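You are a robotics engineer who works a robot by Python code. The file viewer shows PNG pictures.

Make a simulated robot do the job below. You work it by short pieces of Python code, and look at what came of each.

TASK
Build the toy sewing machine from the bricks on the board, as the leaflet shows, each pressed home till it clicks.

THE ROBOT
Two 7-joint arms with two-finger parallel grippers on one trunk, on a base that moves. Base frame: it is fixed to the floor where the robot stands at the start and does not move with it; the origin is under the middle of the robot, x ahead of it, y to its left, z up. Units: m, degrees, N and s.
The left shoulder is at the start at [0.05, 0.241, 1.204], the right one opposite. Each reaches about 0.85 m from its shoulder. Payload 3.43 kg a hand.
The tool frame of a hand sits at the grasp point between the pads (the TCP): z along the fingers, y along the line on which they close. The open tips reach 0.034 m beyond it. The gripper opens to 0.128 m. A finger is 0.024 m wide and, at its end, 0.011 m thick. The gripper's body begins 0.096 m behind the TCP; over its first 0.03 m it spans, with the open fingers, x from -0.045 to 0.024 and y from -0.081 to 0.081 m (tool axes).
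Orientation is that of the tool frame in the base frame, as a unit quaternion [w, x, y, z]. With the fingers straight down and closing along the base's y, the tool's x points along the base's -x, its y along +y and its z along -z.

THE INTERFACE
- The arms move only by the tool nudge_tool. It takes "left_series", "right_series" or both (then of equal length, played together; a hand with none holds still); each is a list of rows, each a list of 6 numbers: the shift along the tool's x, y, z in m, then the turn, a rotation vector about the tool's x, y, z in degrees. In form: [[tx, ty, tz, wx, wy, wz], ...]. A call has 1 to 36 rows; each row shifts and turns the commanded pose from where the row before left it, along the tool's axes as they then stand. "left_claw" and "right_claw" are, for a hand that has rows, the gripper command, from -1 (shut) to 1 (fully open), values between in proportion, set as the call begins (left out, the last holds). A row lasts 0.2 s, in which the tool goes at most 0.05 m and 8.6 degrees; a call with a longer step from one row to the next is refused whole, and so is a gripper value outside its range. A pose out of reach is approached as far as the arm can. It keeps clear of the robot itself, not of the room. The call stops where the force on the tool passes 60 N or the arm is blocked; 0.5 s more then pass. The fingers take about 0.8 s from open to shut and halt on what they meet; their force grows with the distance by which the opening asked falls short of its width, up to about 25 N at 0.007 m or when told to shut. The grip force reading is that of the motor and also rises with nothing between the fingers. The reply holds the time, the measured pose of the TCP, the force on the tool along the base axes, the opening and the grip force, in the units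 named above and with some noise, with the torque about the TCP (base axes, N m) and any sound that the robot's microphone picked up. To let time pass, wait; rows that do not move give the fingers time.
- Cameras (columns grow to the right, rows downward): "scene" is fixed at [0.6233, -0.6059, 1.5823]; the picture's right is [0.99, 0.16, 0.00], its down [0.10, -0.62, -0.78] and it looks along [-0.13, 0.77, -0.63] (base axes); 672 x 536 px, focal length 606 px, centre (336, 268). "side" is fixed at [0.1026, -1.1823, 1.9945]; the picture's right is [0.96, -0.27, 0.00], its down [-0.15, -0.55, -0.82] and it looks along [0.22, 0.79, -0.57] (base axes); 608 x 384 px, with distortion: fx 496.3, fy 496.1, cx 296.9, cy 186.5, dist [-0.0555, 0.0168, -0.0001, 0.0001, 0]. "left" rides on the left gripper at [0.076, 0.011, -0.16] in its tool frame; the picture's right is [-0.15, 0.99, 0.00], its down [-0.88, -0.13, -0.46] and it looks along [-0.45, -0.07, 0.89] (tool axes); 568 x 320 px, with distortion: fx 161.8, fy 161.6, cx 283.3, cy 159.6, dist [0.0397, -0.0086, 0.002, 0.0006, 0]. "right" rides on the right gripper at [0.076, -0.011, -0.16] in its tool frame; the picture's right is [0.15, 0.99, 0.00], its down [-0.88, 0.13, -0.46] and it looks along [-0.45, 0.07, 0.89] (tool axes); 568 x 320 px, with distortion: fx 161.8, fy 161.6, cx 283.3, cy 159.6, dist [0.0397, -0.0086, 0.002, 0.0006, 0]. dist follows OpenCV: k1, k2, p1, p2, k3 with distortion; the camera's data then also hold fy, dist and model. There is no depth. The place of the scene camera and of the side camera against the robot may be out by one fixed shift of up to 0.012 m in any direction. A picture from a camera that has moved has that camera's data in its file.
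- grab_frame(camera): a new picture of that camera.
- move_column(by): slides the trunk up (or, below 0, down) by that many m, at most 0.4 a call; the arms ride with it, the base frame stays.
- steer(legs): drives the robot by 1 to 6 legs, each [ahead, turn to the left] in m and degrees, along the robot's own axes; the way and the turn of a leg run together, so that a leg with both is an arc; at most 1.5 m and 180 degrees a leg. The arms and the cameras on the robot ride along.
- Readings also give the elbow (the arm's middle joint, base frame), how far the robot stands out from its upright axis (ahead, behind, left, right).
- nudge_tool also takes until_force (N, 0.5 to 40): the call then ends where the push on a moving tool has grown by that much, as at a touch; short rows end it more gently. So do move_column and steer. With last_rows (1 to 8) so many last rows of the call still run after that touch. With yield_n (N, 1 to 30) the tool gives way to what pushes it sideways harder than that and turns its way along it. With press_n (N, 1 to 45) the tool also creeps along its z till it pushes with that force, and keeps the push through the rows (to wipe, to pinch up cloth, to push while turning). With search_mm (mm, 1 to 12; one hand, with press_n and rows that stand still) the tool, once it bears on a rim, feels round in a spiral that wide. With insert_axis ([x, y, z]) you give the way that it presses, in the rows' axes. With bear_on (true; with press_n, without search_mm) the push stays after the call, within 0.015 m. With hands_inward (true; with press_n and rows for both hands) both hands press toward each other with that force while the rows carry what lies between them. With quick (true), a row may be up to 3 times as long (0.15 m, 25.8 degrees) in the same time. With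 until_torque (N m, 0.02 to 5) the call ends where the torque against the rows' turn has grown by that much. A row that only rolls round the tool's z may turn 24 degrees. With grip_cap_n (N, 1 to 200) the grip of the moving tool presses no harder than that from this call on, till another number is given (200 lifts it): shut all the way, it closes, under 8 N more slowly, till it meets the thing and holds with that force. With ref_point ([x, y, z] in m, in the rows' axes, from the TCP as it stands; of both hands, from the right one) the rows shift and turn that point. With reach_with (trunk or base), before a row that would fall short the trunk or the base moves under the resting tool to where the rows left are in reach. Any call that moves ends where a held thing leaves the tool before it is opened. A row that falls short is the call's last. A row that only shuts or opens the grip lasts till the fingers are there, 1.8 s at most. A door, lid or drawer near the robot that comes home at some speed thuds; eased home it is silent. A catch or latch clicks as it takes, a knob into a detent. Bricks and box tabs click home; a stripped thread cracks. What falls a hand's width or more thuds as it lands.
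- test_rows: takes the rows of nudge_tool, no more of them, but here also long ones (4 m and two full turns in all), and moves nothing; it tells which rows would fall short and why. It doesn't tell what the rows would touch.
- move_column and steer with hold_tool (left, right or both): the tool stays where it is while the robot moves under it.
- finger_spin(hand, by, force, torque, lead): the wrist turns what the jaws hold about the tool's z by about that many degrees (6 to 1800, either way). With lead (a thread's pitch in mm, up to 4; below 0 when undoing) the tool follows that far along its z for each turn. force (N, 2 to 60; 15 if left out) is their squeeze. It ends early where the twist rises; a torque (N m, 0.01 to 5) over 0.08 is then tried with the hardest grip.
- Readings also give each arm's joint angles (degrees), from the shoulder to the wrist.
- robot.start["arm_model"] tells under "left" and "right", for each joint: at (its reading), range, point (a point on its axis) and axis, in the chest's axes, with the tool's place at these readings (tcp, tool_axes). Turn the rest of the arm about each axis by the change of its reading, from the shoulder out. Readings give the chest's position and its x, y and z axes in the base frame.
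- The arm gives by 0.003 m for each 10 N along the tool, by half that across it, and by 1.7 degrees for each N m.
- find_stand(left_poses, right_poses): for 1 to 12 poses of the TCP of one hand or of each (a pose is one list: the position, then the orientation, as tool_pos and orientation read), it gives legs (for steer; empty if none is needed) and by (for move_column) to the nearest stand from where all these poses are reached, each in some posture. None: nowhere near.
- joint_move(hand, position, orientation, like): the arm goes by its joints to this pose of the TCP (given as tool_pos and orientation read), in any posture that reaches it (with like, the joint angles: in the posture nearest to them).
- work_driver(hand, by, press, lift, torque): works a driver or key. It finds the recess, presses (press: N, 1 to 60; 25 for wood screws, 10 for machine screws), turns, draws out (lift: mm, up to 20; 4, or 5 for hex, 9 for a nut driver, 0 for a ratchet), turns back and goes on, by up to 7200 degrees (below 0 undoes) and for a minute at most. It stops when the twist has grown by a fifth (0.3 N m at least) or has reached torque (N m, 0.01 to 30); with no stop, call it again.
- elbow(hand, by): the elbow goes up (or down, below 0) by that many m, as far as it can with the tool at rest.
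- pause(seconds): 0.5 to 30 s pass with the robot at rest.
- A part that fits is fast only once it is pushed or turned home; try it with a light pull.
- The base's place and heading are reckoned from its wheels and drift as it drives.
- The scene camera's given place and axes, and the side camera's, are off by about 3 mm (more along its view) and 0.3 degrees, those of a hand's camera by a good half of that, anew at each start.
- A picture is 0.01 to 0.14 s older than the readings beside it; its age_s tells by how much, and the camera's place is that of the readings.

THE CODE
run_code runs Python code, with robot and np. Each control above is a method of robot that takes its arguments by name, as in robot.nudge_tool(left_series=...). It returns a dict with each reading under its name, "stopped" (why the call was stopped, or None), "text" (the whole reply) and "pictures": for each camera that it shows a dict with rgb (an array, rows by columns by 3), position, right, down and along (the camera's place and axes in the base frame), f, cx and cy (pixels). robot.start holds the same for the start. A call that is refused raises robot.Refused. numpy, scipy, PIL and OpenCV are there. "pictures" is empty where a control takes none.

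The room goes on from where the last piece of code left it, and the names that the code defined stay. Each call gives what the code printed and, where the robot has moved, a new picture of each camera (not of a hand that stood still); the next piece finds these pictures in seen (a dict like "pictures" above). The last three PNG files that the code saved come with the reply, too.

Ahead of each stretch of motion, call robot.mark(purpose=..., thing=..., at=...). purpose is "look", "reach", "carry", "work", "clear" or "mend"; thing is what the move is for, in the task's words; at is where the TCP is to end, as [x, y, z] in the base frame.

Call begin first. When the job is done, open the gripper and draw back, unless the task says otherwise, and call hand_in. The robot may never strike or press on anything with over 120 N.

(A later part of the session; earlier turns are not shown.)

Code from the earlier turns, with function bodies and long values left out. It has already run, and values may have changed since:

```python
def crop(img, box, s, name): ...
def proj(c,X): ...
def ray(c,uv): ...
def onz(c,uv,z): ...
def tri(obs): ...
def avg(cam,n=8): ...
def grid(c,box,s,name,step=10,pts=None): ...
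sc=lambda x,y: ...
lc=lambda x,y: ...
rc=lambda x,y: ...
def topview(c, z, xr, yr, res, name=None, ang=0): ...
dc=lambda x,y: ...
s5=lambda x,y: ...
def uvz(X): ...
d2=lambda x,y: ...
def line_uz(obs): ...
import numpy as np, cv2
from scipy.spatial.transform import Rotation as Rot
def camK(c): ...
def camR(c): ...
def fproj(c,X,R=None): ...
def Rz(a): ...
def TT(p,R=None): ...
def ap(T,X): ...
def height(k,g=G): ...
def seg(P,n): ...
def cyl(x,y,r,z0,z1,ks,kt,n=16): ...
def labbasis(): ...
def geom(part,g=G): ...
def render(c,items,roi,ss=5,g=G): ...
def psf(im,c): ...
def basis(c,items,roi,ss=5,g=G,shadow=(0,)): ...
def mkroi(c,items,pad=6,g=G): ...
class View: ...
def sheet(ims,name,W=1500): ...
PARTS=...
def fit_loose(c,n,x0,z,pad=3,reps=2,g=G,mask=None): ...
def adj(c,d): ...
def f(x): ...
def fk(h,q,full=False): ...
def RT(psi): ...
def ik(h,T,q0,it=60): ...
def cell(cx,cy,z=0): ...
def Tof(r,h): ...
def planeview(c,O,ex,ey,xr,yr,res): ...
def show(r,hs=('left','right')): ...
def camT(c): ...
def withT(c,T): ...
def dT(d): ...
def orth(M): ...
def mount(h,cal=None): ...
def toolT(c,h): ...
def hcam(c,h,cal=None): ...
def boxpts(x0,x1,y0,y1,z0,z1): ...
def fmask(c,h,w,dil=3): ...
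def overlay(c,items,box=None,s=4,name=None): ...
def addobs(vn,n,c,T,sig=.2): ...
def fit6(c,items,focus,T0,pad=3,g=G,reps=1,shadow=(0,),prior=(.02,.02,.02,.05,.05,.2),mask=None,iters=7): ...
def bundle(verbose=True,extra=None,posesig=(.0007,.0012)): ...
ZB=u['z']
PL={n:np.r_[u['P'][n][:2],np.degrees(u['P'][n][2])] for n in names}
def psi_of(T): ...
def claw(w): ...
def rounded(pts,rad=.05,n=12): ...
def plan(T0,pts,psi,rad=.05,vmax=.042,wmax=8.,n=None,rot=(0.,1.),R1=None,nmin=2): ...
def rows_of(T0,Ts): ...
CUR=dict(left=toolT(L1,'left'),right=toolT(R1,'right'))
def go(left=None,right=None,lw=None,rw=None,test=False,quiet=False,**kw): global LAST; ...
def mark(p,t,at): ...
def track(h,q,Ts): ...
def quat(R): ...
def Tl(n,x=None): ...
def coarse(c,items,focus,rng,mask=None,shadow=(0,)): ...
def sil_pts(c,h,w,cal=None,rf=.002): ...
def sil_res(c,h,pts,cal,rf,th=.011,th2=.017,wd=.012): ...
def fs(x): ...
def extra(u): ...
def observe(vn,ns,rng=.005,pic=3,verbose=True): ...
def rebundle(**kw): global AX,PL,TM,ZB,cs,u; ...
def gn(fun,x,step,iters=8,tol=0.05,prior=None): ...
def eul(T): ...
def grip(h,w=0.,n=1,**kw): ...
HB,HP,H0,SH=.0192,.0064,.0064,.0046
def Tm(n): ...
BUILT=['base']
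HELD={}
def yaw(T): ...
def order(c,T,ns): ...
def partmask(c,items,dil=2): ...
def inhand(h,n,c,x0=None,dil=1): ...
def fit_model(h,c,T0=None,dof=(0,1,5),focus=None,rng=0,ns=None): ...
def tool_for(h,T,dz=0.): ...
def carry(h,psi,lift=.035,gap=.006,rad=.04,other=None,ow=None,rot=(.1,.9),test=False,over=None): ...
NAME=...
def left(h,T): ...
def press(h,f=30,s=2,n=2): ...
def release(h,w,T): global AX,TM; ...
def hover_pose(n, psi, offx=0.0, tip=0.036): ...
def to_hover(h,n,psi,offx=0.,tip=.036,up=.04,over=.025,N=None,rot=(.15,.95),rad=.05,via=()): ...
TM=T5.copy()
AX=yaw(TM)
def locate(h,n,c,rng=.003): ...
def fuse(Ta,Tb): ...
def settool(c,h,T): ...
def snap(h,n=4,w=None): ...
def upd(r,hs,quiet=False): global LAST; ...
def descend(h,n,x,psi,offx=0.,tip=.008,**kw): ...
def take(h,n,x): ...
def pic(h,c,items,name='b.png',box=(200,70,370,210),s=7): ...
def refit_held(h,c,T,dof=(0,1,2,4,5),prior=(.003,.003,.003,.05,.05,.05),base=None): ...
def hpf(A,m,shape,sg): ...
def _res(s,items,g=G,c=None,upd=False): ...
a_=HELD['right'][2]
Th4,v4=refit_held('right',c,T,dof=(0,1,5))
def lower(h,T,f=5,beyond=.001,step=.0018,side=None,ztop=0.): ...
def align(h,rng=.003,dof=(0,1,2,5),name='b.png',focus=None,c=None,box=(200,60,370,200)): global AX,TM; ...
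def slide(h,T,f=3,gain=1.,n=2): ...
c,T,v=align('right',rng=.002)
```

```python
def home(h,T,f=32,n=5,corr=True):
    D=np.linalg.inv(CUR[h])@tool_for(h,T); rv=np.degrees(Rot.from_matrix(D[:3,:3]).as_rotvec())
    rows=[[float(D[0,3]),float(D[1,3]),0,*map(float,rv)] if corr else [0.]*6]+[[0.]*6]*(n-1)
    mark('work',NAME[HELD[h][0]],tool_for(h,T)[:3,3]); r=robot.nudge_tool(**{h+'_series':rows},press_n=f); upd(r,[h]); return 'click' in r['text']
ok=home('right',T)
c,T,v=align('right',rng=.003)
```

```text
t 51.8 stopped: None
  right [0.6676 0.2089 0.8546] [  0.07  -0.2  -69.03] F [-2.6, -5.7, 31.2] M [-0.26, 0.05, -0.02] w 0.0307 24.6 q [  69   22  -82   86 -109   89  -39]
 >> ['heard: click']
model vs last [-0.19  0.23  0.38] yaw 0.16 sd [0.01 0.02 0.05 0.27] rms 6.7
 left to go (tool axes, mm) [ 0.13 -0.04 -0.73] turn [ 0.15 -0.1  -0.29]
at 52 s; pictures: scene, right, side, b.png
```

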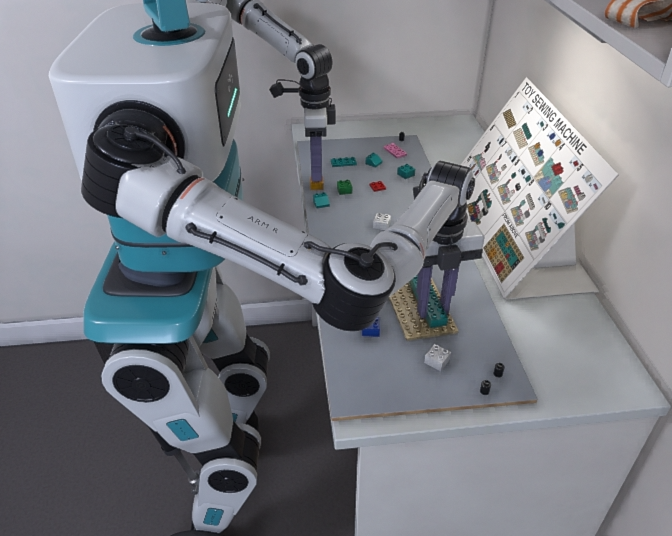

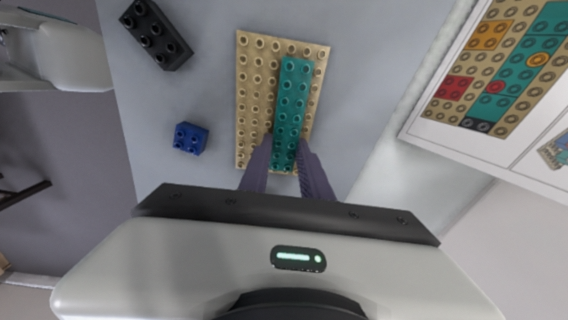

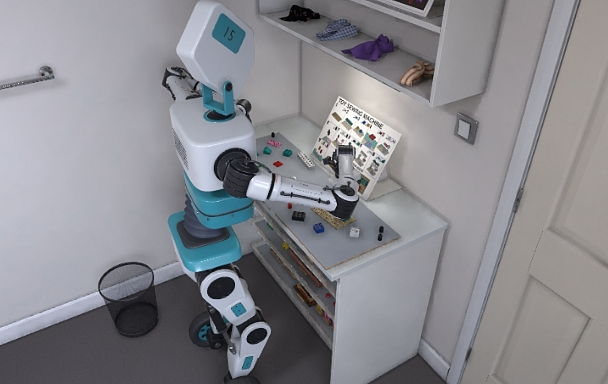

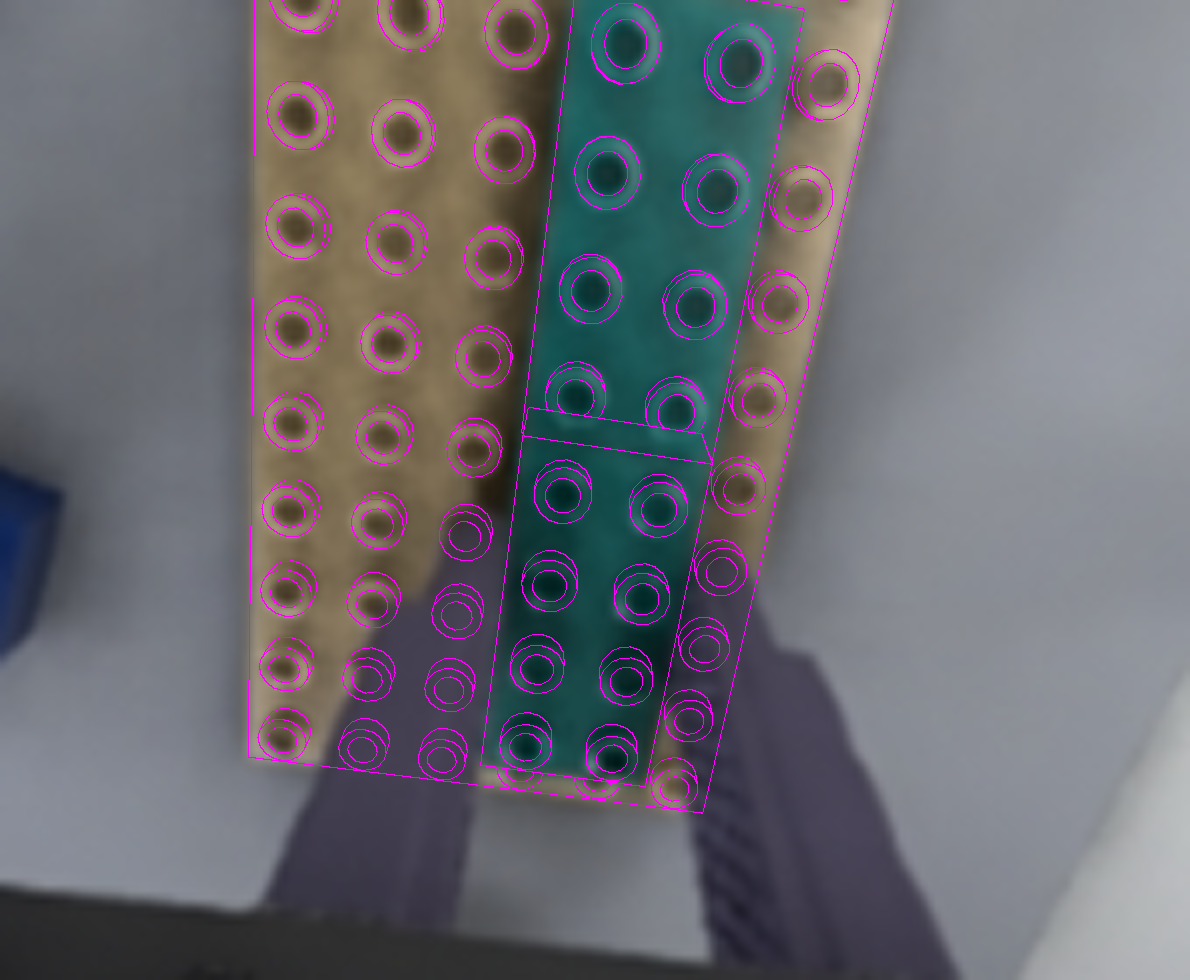

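```python
def finish(h,w):
    n=HELD[h][0]; mark('clear',NAME[n],CUR[h][:3,3]); r=robot.nudge_tool(**{h+'_series':[[0.]*6]*2},press_n=1.5); upd(r,[h]); release(h,w,TM)
def move_hover(h,n,psi,w,other=None,ow=None,**kw):
    Ts=to_hover(h,n,psi,**kw); o='right' if h=='left' else 'left'; a={h:Ts}
    if other is not None: a[o]=other
    t=go(test=True,**a); assert 'every row' in t
    mark('reach',NAME[n],Ts[-1][:3,3]); a[h[0]+'w']=w
    if other is not None: a[o[0]+'w']=ow
    go(**a); print('  aim',Ts[-1][:3,3].round(4))
def inhand(h,n,c,x0=None):
    c=dict(c); c['mask']=fmask(c,h,c['w'],0); cc=hcam(c,h); Tt=c['tool']; p=PARTS[n]; x0=np.array(PL[n] if x0 is None else x0,float)
    q=ap(np.linalg.inv(Tt),[x0[0],x0[1],ZB]); q[1]=0; x0[:2]=ap(Tt,q)[:2]; ps=psi_of(Tt); x0[2]=ps+round((x0[2]-ps)/90)*90
    x,v,sd=fit_loose(cc,n,x0,ZB,pad=3); dy=x[2]-x0[2] if p[0]!='round' else 0; x[2]=x0[2]+YB[h]
    T=np.linalg.inv(Tt)@Tl(n,x); print('in hand',n,(T[:3,3]*1000).round(2),'yaw seen',round(dy,2),'rms',round(v.rms,1)); return T,v
YB=dict(left=-.2,right=-.1)
finish('right',.044)
move_hover('right','blue',PL['blue'][2],.046,up=.035,over=.012,rad=.03)
c=snap('right'); x,v=locate('right','blue',c); sheet([v.pic(5)],'a.png')
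if v.rms<9:
    descend('right','blue',x,x[2]); c,v2=take('right','blue',x); sheet([v.pic(5),v2.pic(5)],'a.png')
```

```text
t 52.5 stopped: None
  right [0.6675 0.2088 0.8546] [  0.03  -0.12 -69.02] F [0.6, -0.4, 2.9] M [-0.07, -0.16, 0.03] w 0.0306 25.2 q [  69   23  -82   86 -109   89  -39]
t 53.3 stopped: None
  right [0.6656 0.2077 0.8531] [  0.01  -0.1  -69.  ] F [0.0, 1.4, 1.0] M [-0.01, 0.03, -0.01] w 0.0444 0.0 q [  69   23  -82   87 -109   89  -39]
14 rows: every row is in reach
t 56.4 stopped: None
  right [0.5608 0.1561 0.8757] [0.01 0.15 6.08] F [-0.1, 0.5, -0.3] M [-0.01, -0.01, 0.0] w 0.0457 0.1 q [  72   37  -88  117 -106   89  -96]
  aim [0.5605 0.1558 0.8768]
located blue [0.5598 0.1553 5.7554] vs [-0.7 -0.4  0.1] rms 4.1
t 57.5 stopped: None
  right [0.5608 0.1556 0.8492] [0.1  0.21 5.44] F [-0.2, -0.4, 0.0] M [-0.02, 0.05, 0.01] w 0.0457 0.1 q [  69   37  -90  115 -110   86  -97]
  aim [0.5598 0.1553 0.8488]
t 58.7 stopped: None
  right [0.5597 0.1558 0.8493] [ 0.16 -0.13  5.47] F [0.6, 0.5, 0.6] M [-0.02, 0.01, -0.01] w 0.0307 24.9 q [  69   37  -90  116 -110   86  -96]
in hand blue [-0.79 -0.4  42.49] yaw seen -1.17 rms 5.2
at 59 s; pictures: scene, right, side, a.png
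```

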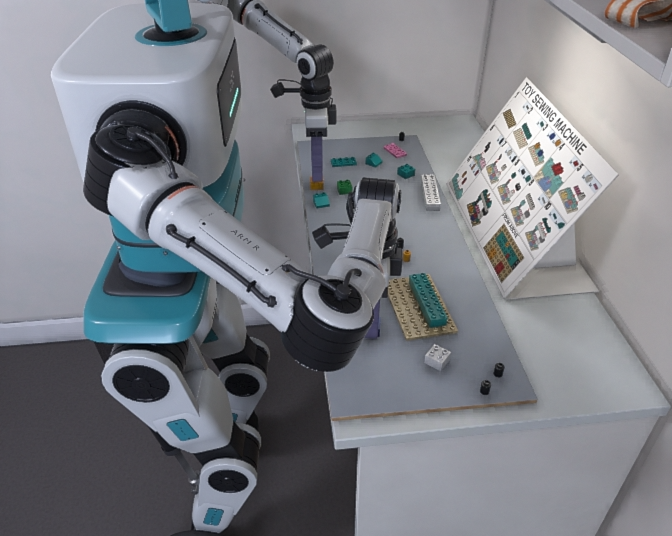

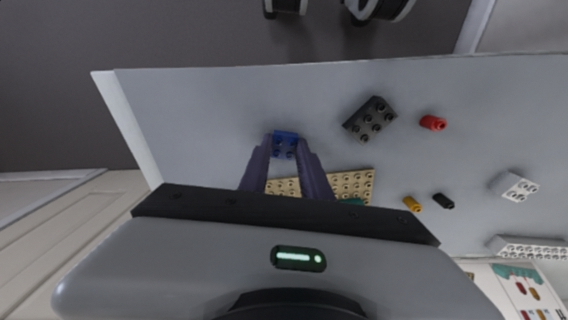

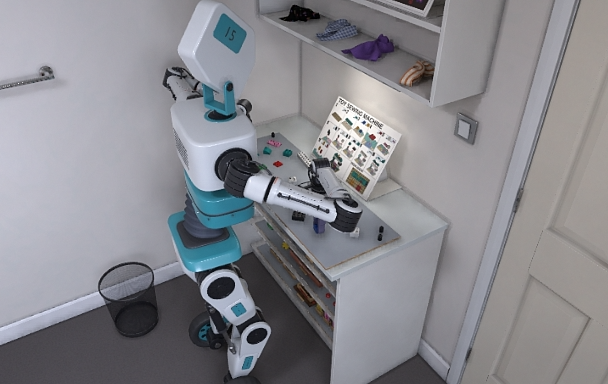

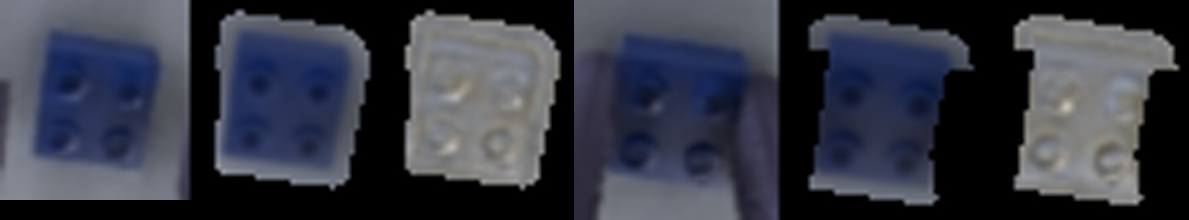

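```python
def take(h,n,x):
    grip(h); c=snap(h); x0=np.array(x,float); Th,v=inhand(h,n,c,x0); Th[1,3]=YC[h]+.3*(Th[1,3]-YC[h]); HELD[h]=(n,Th,0); return c,v
YC=dict(left=-.0001,right=0.)
HELD['right'][1][1,3]=-.0001
carry('right',AX+90,lift=.028,over=.008,rad=.025,gap=.005)
c,T,v=align('right',rng=.004,name='a.png',box=(190,80,410,210))
if v.rms<9.5:
    lower('right',T); c,T,v=align('right',rng=.002,box=(190,80,410,210))
```

```text
t 60.2 stopped: None
  right [0.6243 0.1893 0.8666] [ 0.13  0.17 21.1 ] F [0.1, 0.0, -0.2] M [0.03, -0.01, 0.0] w 0.0307 25.4 q [  74   29  -88  100 -105   86 -120]
aim [0.6227 0.1891 0.8653] 21.09
model vs last [-0.06  0.7   0.15] yaw 0.1 sd [0.04 0.04 0.07 0.43] rms 6.8
 left to go (tool axes, mm) [ 0.79  0.38 10.72] turn [-0.03 -0.3  -0.09]
t 61.9 stopped: stopped in row 6 (right hand): the force on the tool changed by as much as was asked; the 
  right [0.6225 0.1903 0.8579] [ 0.01 -0.38 21.13] F [-0.5, 0.7, 0.3] M [0.03, -0.03, 0.03] w 0.0307 24.7 q [  73   29  -89  100 -106   85 -120]
 left to go (tool axes, mm) [-0.54 -1.23  2.1 ] turn [-0.15  0.25 -0.07]
model vs last [-1.21 -0.67 -0.17] yaw 0.05 sd [0.05 0.05 0.09 0.49] rms 7.5
 left to go (tool axes, mm) [ 0.1  -0.05  2.41] turn [-0.15  0.25 -0.11]
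at 62 s; pictures: scene, right, side, a.png, b.png
```

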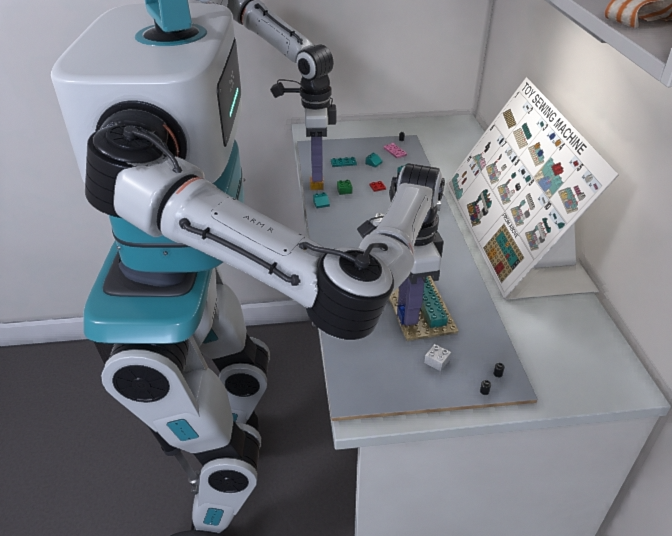

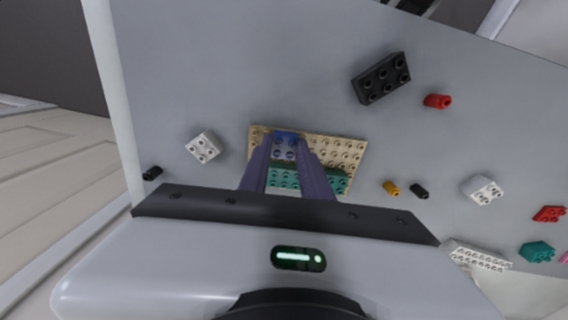

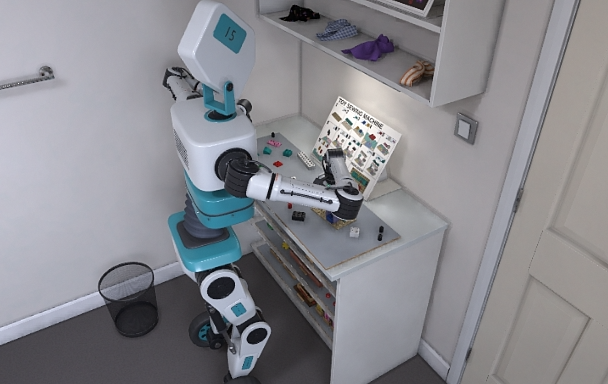

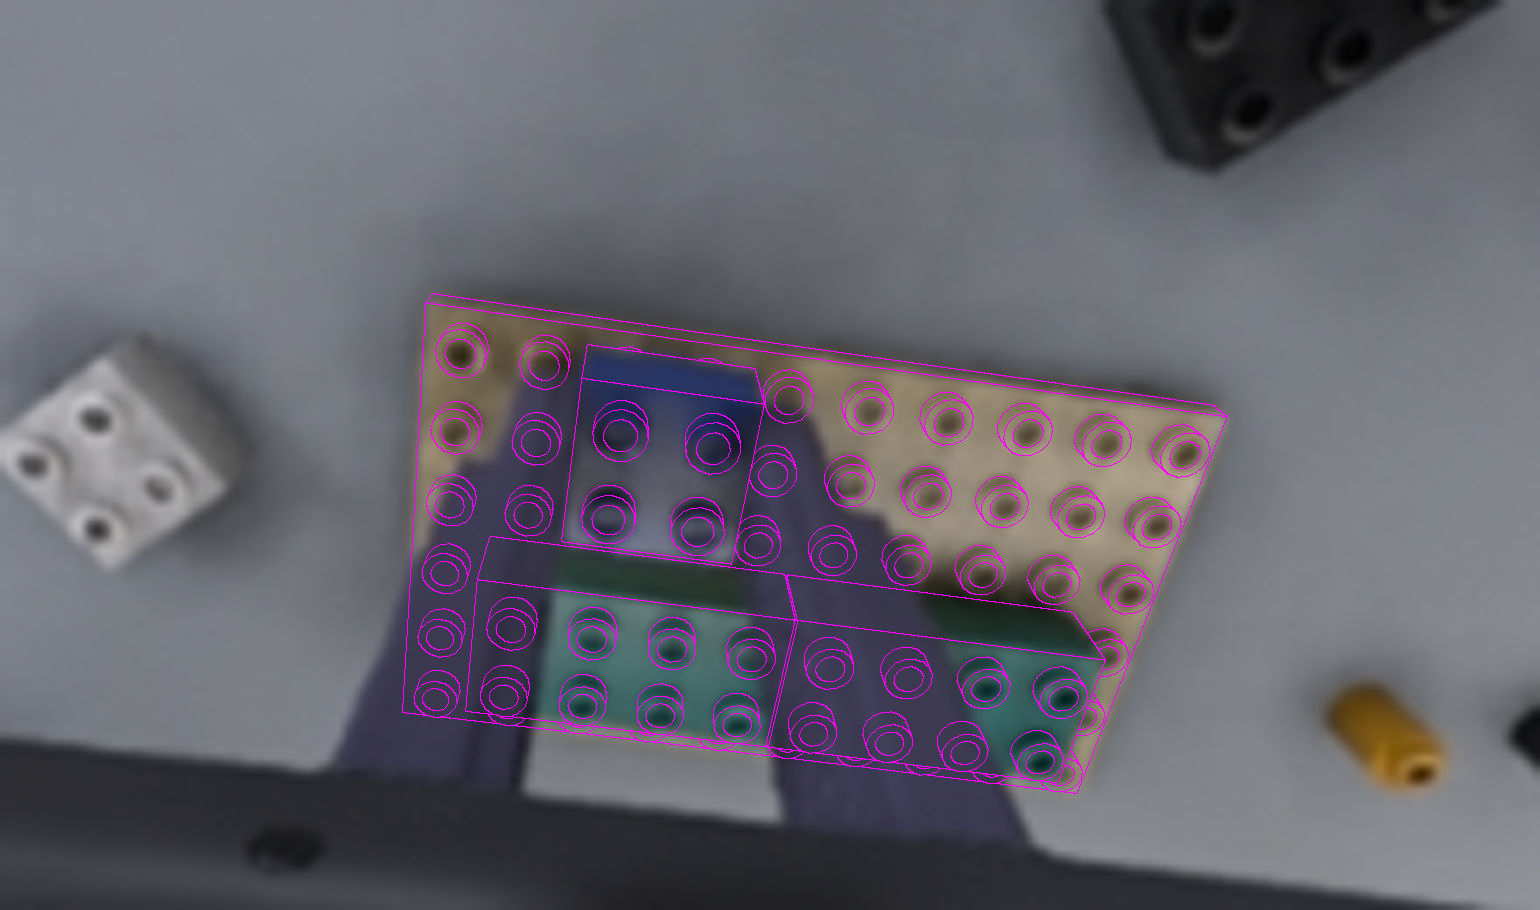

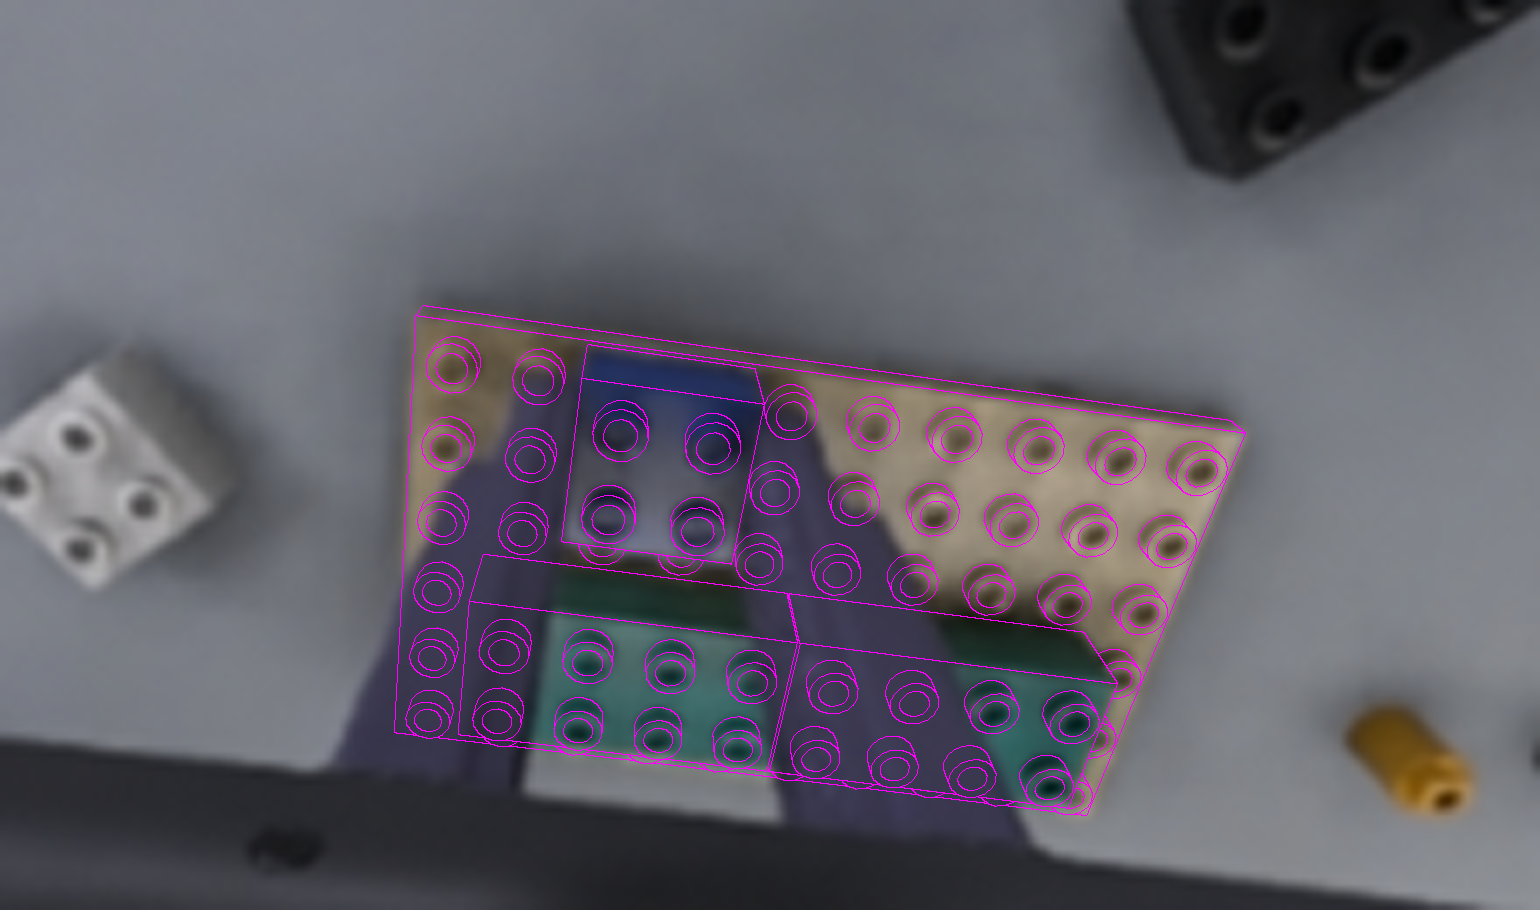

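```python
ok=home('right',T,f=26,n=4,corr=False)
c,T,v=align('right',rng=.002,box=(190,80,410,210))
def park(psi,p=(.70,-.02,.905),up=.04,N=None):
    p0=CUR['right'][:3,3]; return plan(CUR['right'],[p0+[0,0,up],p],psi,rad=.04,n=N,rot=(.25,1))
if ok:
    finish('right',.044)
    TRp=park(-26.6); assert 'every row' in go(None,TRp,test=True)
    cl=snap('left'); x,v=locate('left','yellow',cl)
    descend('left','yellow',x,x[2],right=TRp)
    c,v2=take('left','yellow',x); sheet([v.pic(5),v2.pic(5)],'a.png')
```

```text
t 62.8 stopped: None
  right [0.6227 0.1895 0.8557] [ 0.   -0.34 21.11] F [-3.4, -4.8, 25.4] M [-0.14, 0.26, 0.01] w 0.0307 25.3 q [  73   29  -89   99 -106   85 -120]
 >> ['heard: click']
model vs last [ 1.05 -0.25  0.94] yaw 0.05 sd [0.04 0.04 0.07 0.44] rms 7.1
 left to go (tool axes, mm) [ 0.26 -0.27 -0.95] turn [-0.16  0.21 -0.17]
t 63.4 stopped: None
  right [0.6228 0.1895 0.8557] [ 0.   -0.33 21.12] F [-0.2, 0.2, 0.4] M [0.0, 0.02, 0.06] w 0.0307 24.7 q [  73   29  -89  100 -106   85 -120]
t 64.2 stopped: None
  right [0.6229 0.1886 0.8547] [-0.02 -0.33 21.15] F [0.1, -0.7, 0.0] M [0.02, 0.0, 0.0] w 0.0445 0.0 q [  73   29  -89  100 -106   85 -120]
10 rows: every row is in reach
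located yellow [ 0.3737  0.6199 11.1249] vs [-0.3  0.7 -0.6] rms 9.1
t 66.6 stopped: None
  left [0.3743 0.62   0.8476] [ 0.2   0.14 11.11] F [0.5, -0.2, -0.5] M [0.02, 0.02, -0.01] w 0.0457 0.0 q [ 63  92 -92 134  70 -69  47]
  right [ 0.6992 -0.0205  0.9042] [  0.21   0.43 -26.43] F [0.7, -1.2, -0.4] M [0.01, -0.05, 0.0] w 0.0445 0.1 q [  75   57  -81   96  -98   87 -105]
  aim [0.3737 0.6199 0.8488]
t 67.5 stopped: None
  left [0.3744 0.62   0.8476] [ 0.2   0.14 11.11] F [-0.3, 1.3, -0.1] M [0.01, 0.01, -0.02] w 0.0308 25.2 q [ 63  92 -92 134  70 -69  47]
in hand yellow [-0.22 -0.14 40.78] yaw seen 0.77 rms 11.7
at 68 s; pictures: scene, right, left, side, b.png, a.png
```

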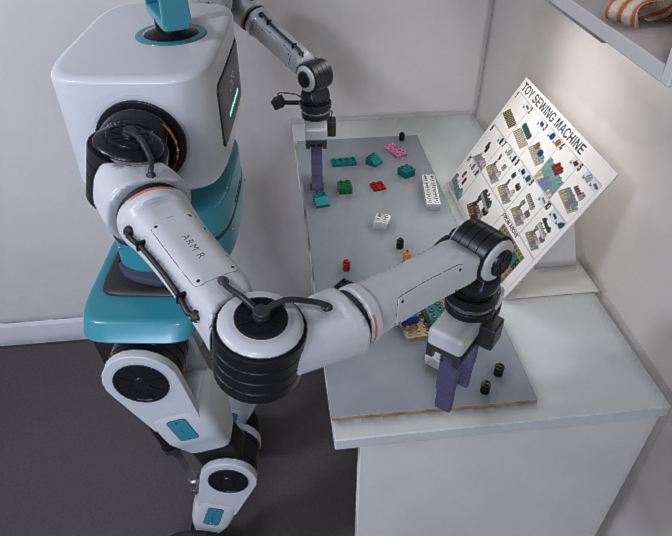

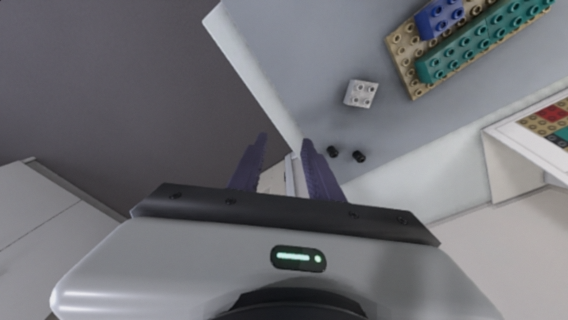

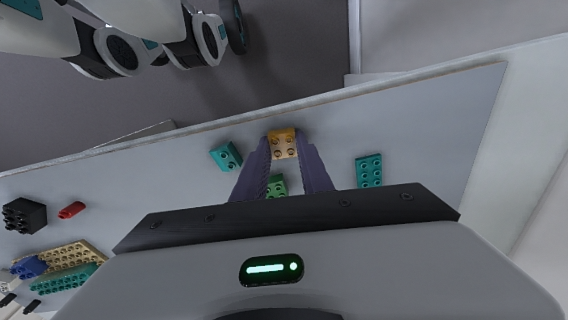

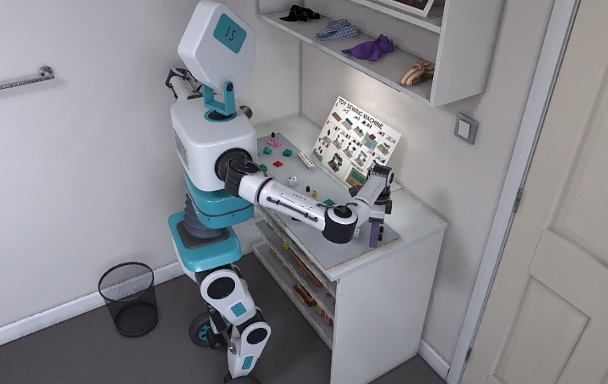

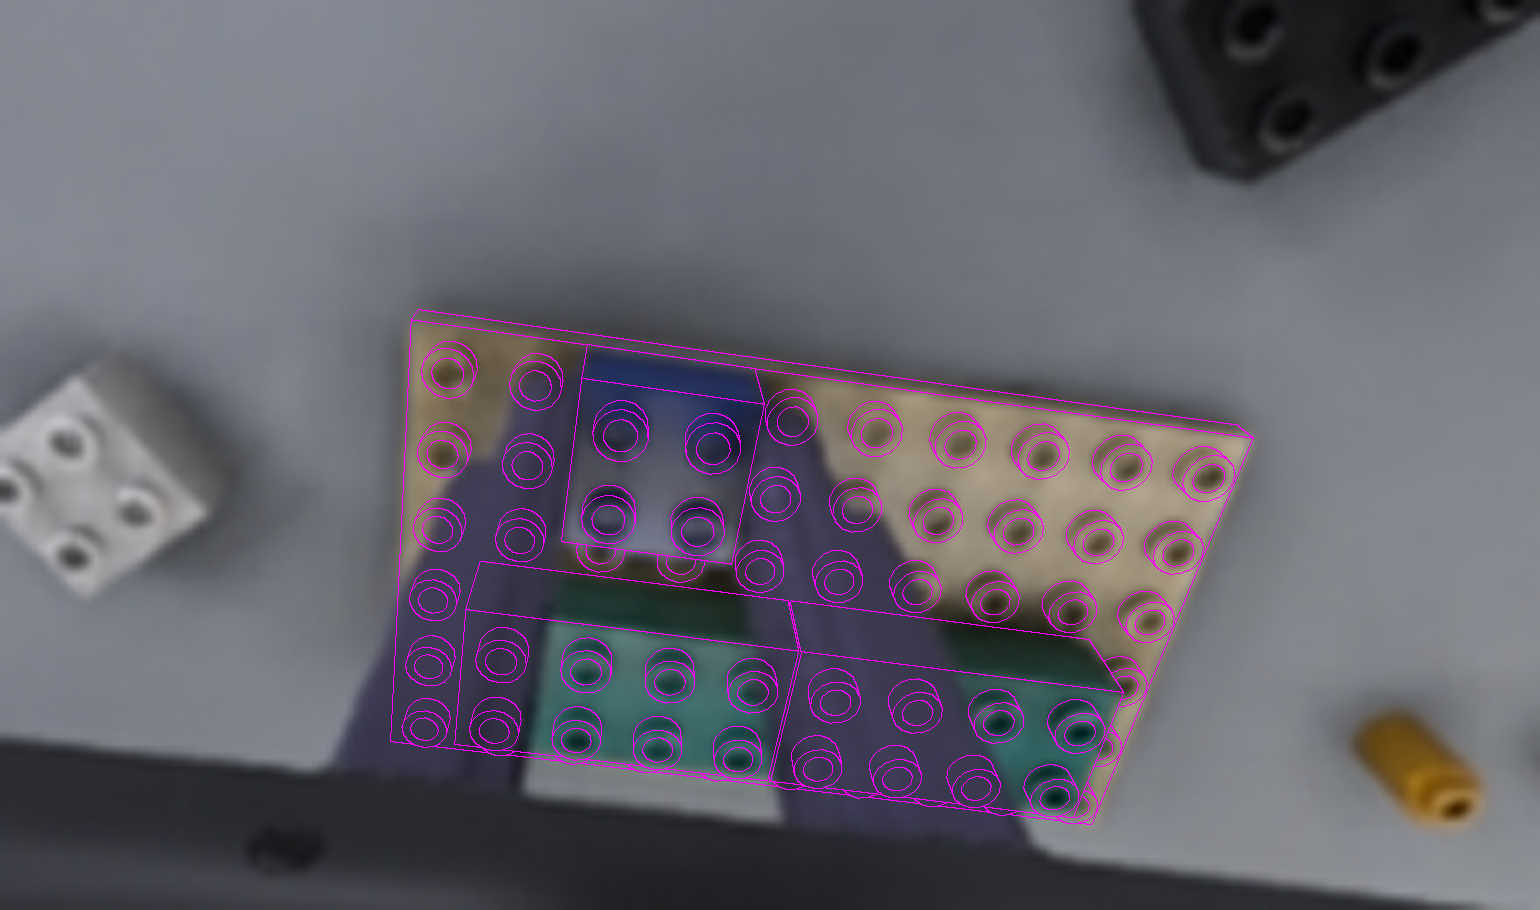

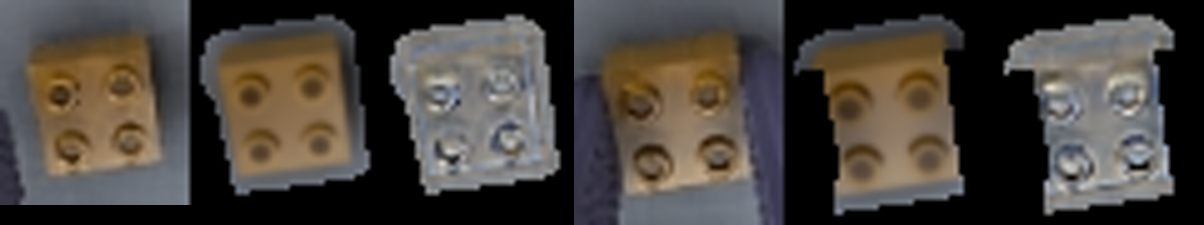

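```python
BX=(170,70,400,210)
assert 'every row' in carry('left',AX+90,lift=.045,over=.025,gap=.005,test=True)
carry('left',AX+90,lift=.045,over=.025,gap=.005)
c,T,v=align('left',rng=.005,name='a.png',box=BX)
if v.rms<12:
    lower('left',T); c,T,v=align('left',rng=.004,box=BX)
```

```text
17 rows: every row is in reach
aim [0.6002 0.2491 0.8636] 21.39
t 71.5 stopped: None
  left [0.5993 0.248  0.8668] [ 0.09 -0.01 21.63] F [0.0, 0.1, -0.2] M [0.05, -0.04, 0.0] w 0.0307 25.0 q [ 72   6 -87  85  72 -90  90]
aim [0.6002 0.2491 0.8636] 21.39
model vs last [-0.61 -1.38  0.95] yaw 0.11 sd [0.03 0.04 0.07 0.45] rms 10.6
 left to go (tool axes, mm) [ 0.21  1.15 11.86] turn [-0.11  0.15  0.13]
POOR FIT
t 73.5 stopped: stopped in row 7 (left hand): the force on the tool changed by as much as was asked; the c
  left [0.5993 0.2492 0.8574] [ 0.11 -0.05 21.54] F [-0.7, 0.9, 0.5] M [0.03, 0.02, -0.02] w 0.0307 25.1 q [ 71   6 -87  85  71 -89  90]
 left to go (tool axes, mm) [0.69 0.07 2.5 ] turn [-0.09  0.18  0.04]
model vs last [-0.69 -0.88  0.94] yaw 0.36 sd [0.03 0.04 0.07 0.42] rms 10.7
 left to go (tool axes, mm) [0.33 0.01 2.51] turn [-0.09  0.18 -0.21]
POOR FIT
at 73 s; pictures: scene, left, side, a.png, b.png
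```

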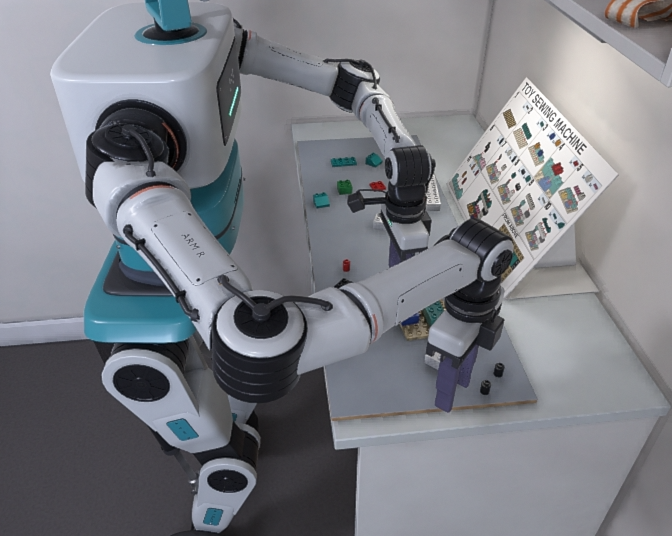

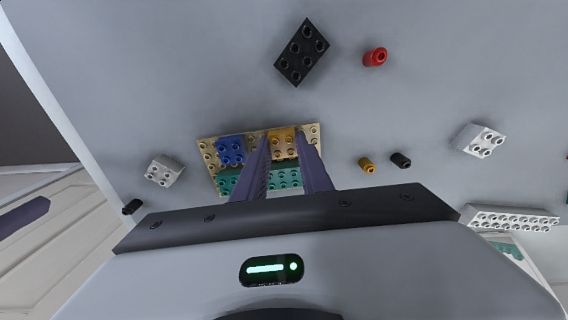

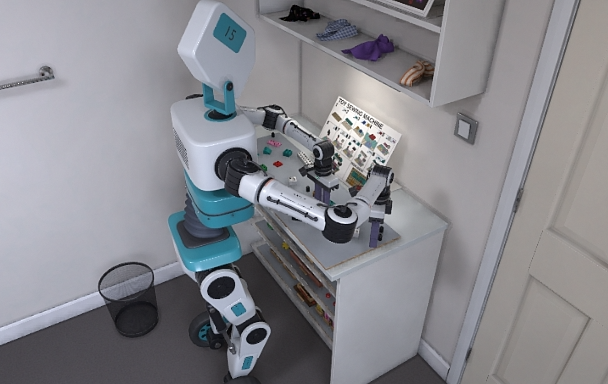

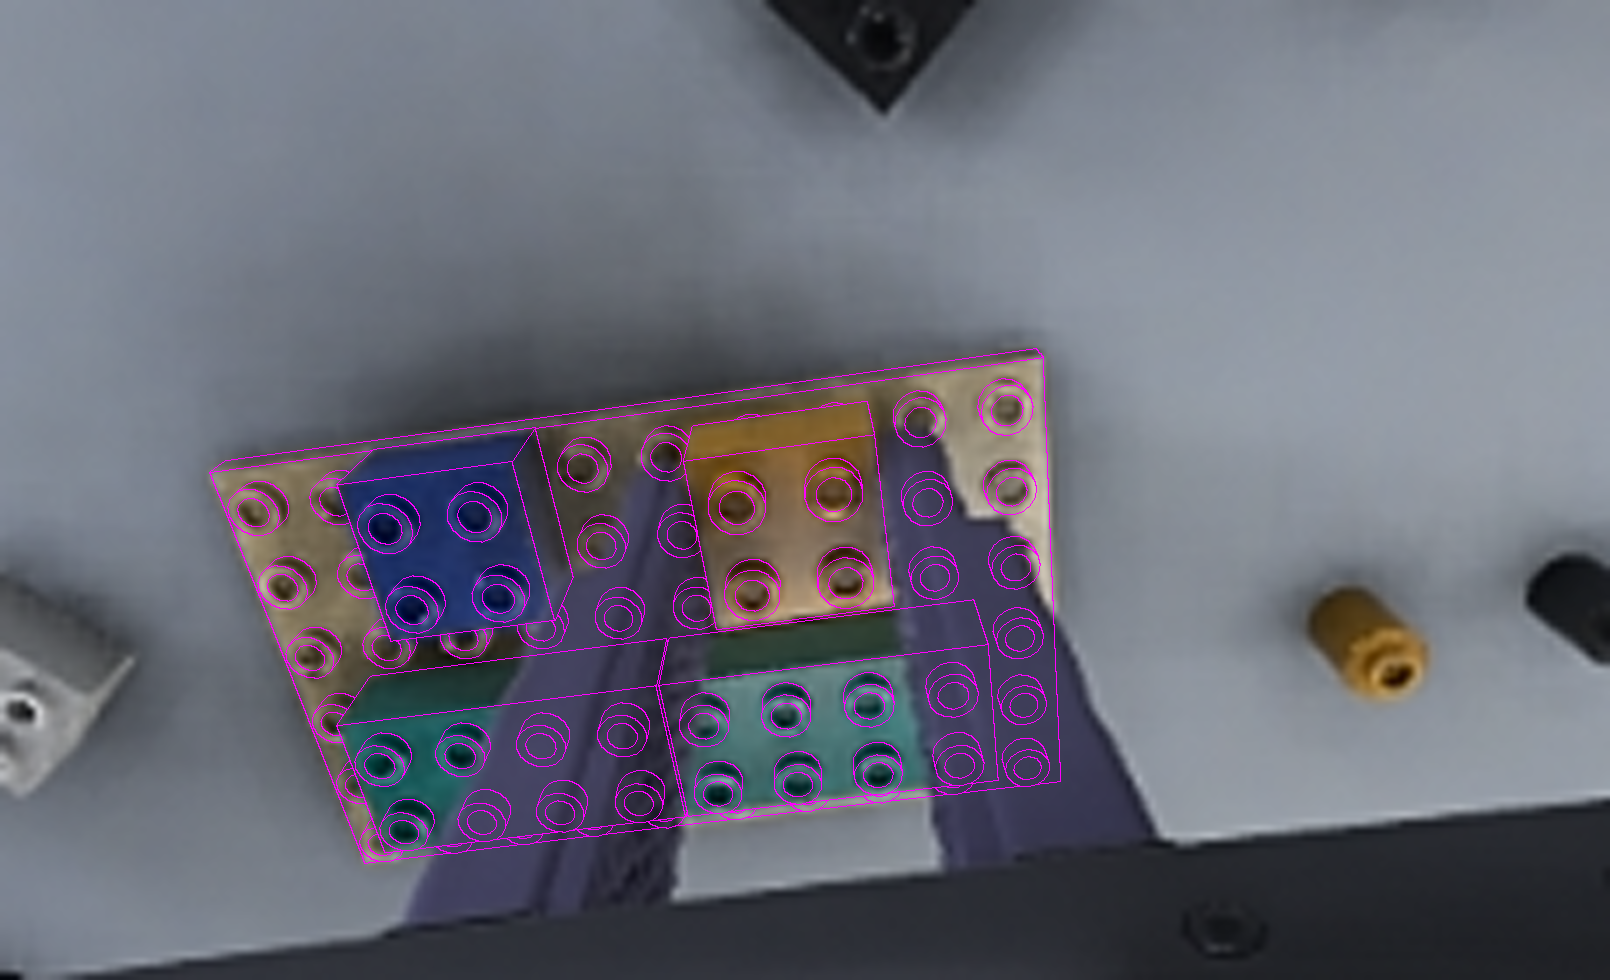

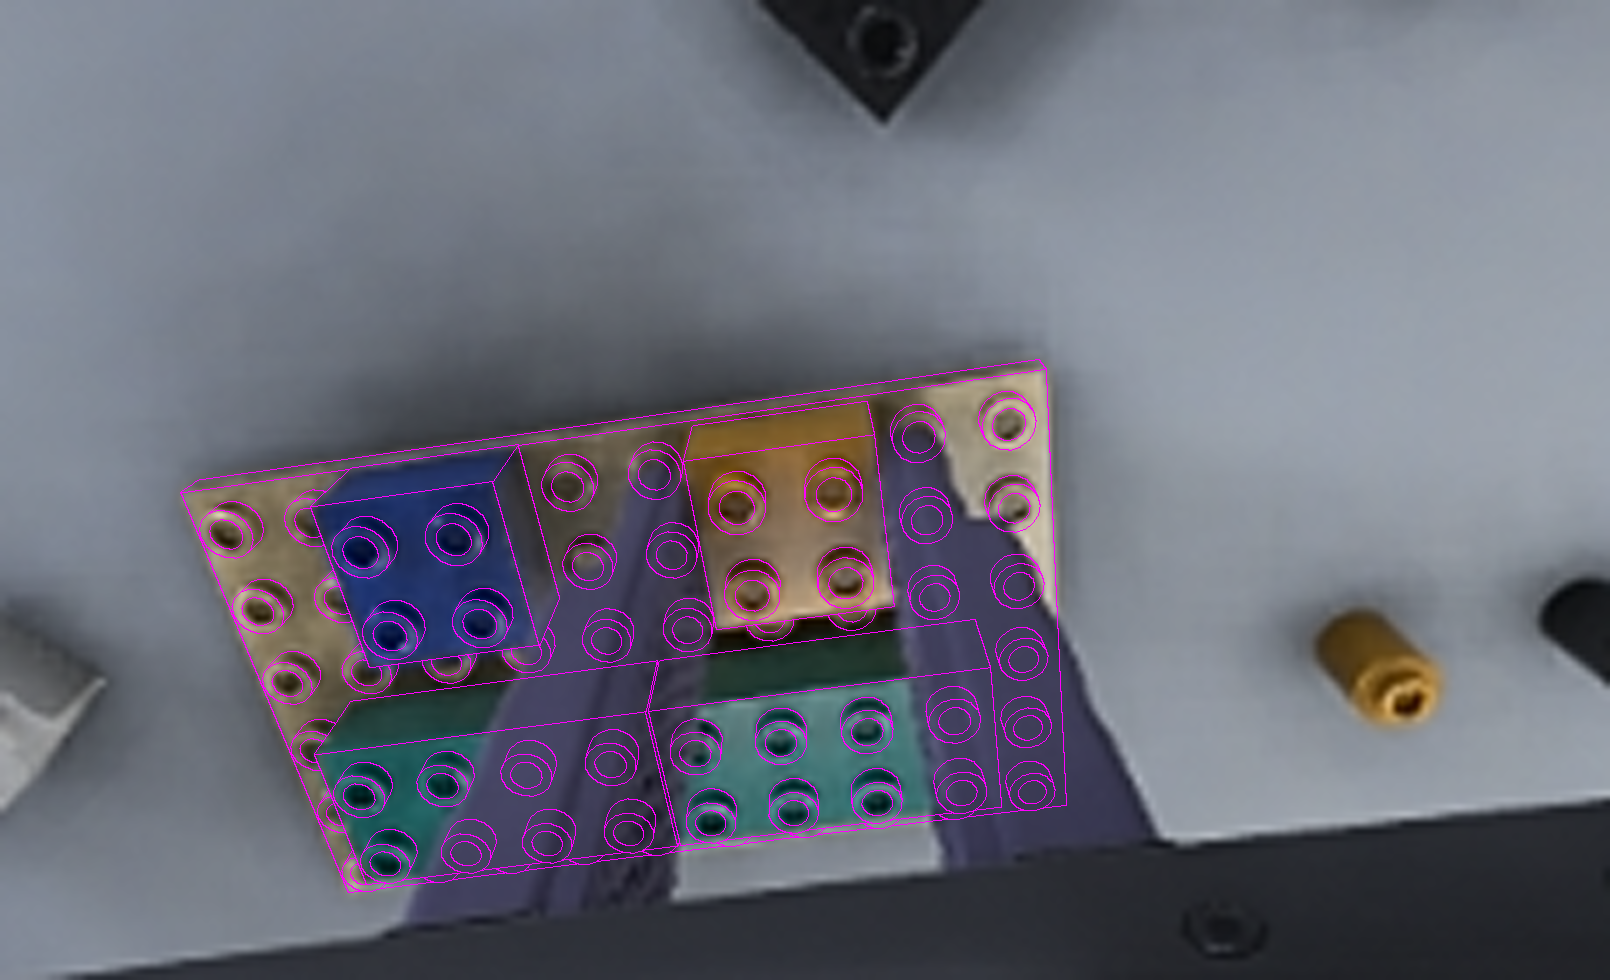

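```python
RMS=dict(left=13.5,right=9.5)
def align(h,rng=.003,dof=(0,1,2,5),name='b.png',focus=None,c=None,box=(170,60,400,210)):
    global TM,AX
    c=snap(h) if c is None else c; T0=TM.copy(); T,v=fit_model(h,c,T0,rng=rng,dof=dof,focus=focus); left(h,T); n,Th,a=HELD[h]; v.ok=v.rms<RMS[h]
    if v.ok: TM=T.copy(); TM[2,3]=ZB; AX=yaw(TM)
    else: print('POOR FIT')
    if name: pic(h,c,[(PARTS[k],T@Tm(k)) for k in order(hcam(c,h),T,BUILT)]+[(PARTS[n],c['tool']@Th)],name,box,6)
    return c,T,v
ok=home('left',T,f=26,n=4,corr=False)
c,T,v=align('left',rng=.004)
if ok:
    finish('left',.044)
    move_hover('left','redp',PL['redp'][2],.044,up=.04,over=.03,tip=.018)
    c=snap('left'); x,v=locate('left','redp',c); sheet([v.pic(6)],'a.png')
    T6,v6,sd=fit6(hcam(c,'left'),[(PARTS['redp'],np.eye(4))],[0],Tl('redp',x),prior=(.02,.02,.02,.001,.001,.2)); print(T6[:3,3],sd)
```

```text
t 74.4 stopped: None
  left [0.5999 0.2491 0.8543] [ 0.19 -0.11 21.38] F [-4.3, 4.2, 25.8] M [0.08, 0.27, 0.03] w 0.0307 25.2 q [ 71   6 -87  84  71 -89  90]
 >> ['heard: click']
model vs last [-0.26 -0.28  0.5 ] yaw 0.22 sd [0.03 0.04 0.07 0.41] rms 10.8
 left to go (tool axes, mm) [ 0.17  0.05 -0.19] turn [-0.01  0.25 -0.23]
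t 75.1 stopped: None
  left [0.5999 0.2491 0.8543] [ 0.13 -0.09 21.39] F [-0.6, 0.0, 0.9] M [-0.01, 0.01, -0.05] w 0.0307 25.1 q [ 71   6 -87  85  71 -89  90]
t 75.9 stopped: None
  left [0.5994 0.2498 0.8539] [ 0.12 -0.07 21.42] F [0.5, 0.1, 0.9] M [0.0, -0.02, 0.01] w 0.0437 0.0 q [ 71   6 -87  85  71 -89  90]
14 rows: every row is in reach
t 79.2 stopped: None
  left [0.5205 0.6375 0.8569] [ 0.07  0.19 27.51] F [0.2, -0.7, 0.3] M [0.02, 0.0, -0.01] w 0.0437 0.0 q [ 66  69 -82 106  78 -79  55]
  aim [0.5188 0.6388 0.8588]
located redp [ 0.5192  0.639  27.2224] vs [ 0.4  0.2 -0.6] rms 8.8
[0.51971866 0.63910066 0.80554466] [0.00022439 0.00008091 0.00054601 0.00099765 0.0009974  0.0052341 ]
at 79 s; pictures: scene, left, side, b.png, a.png
```

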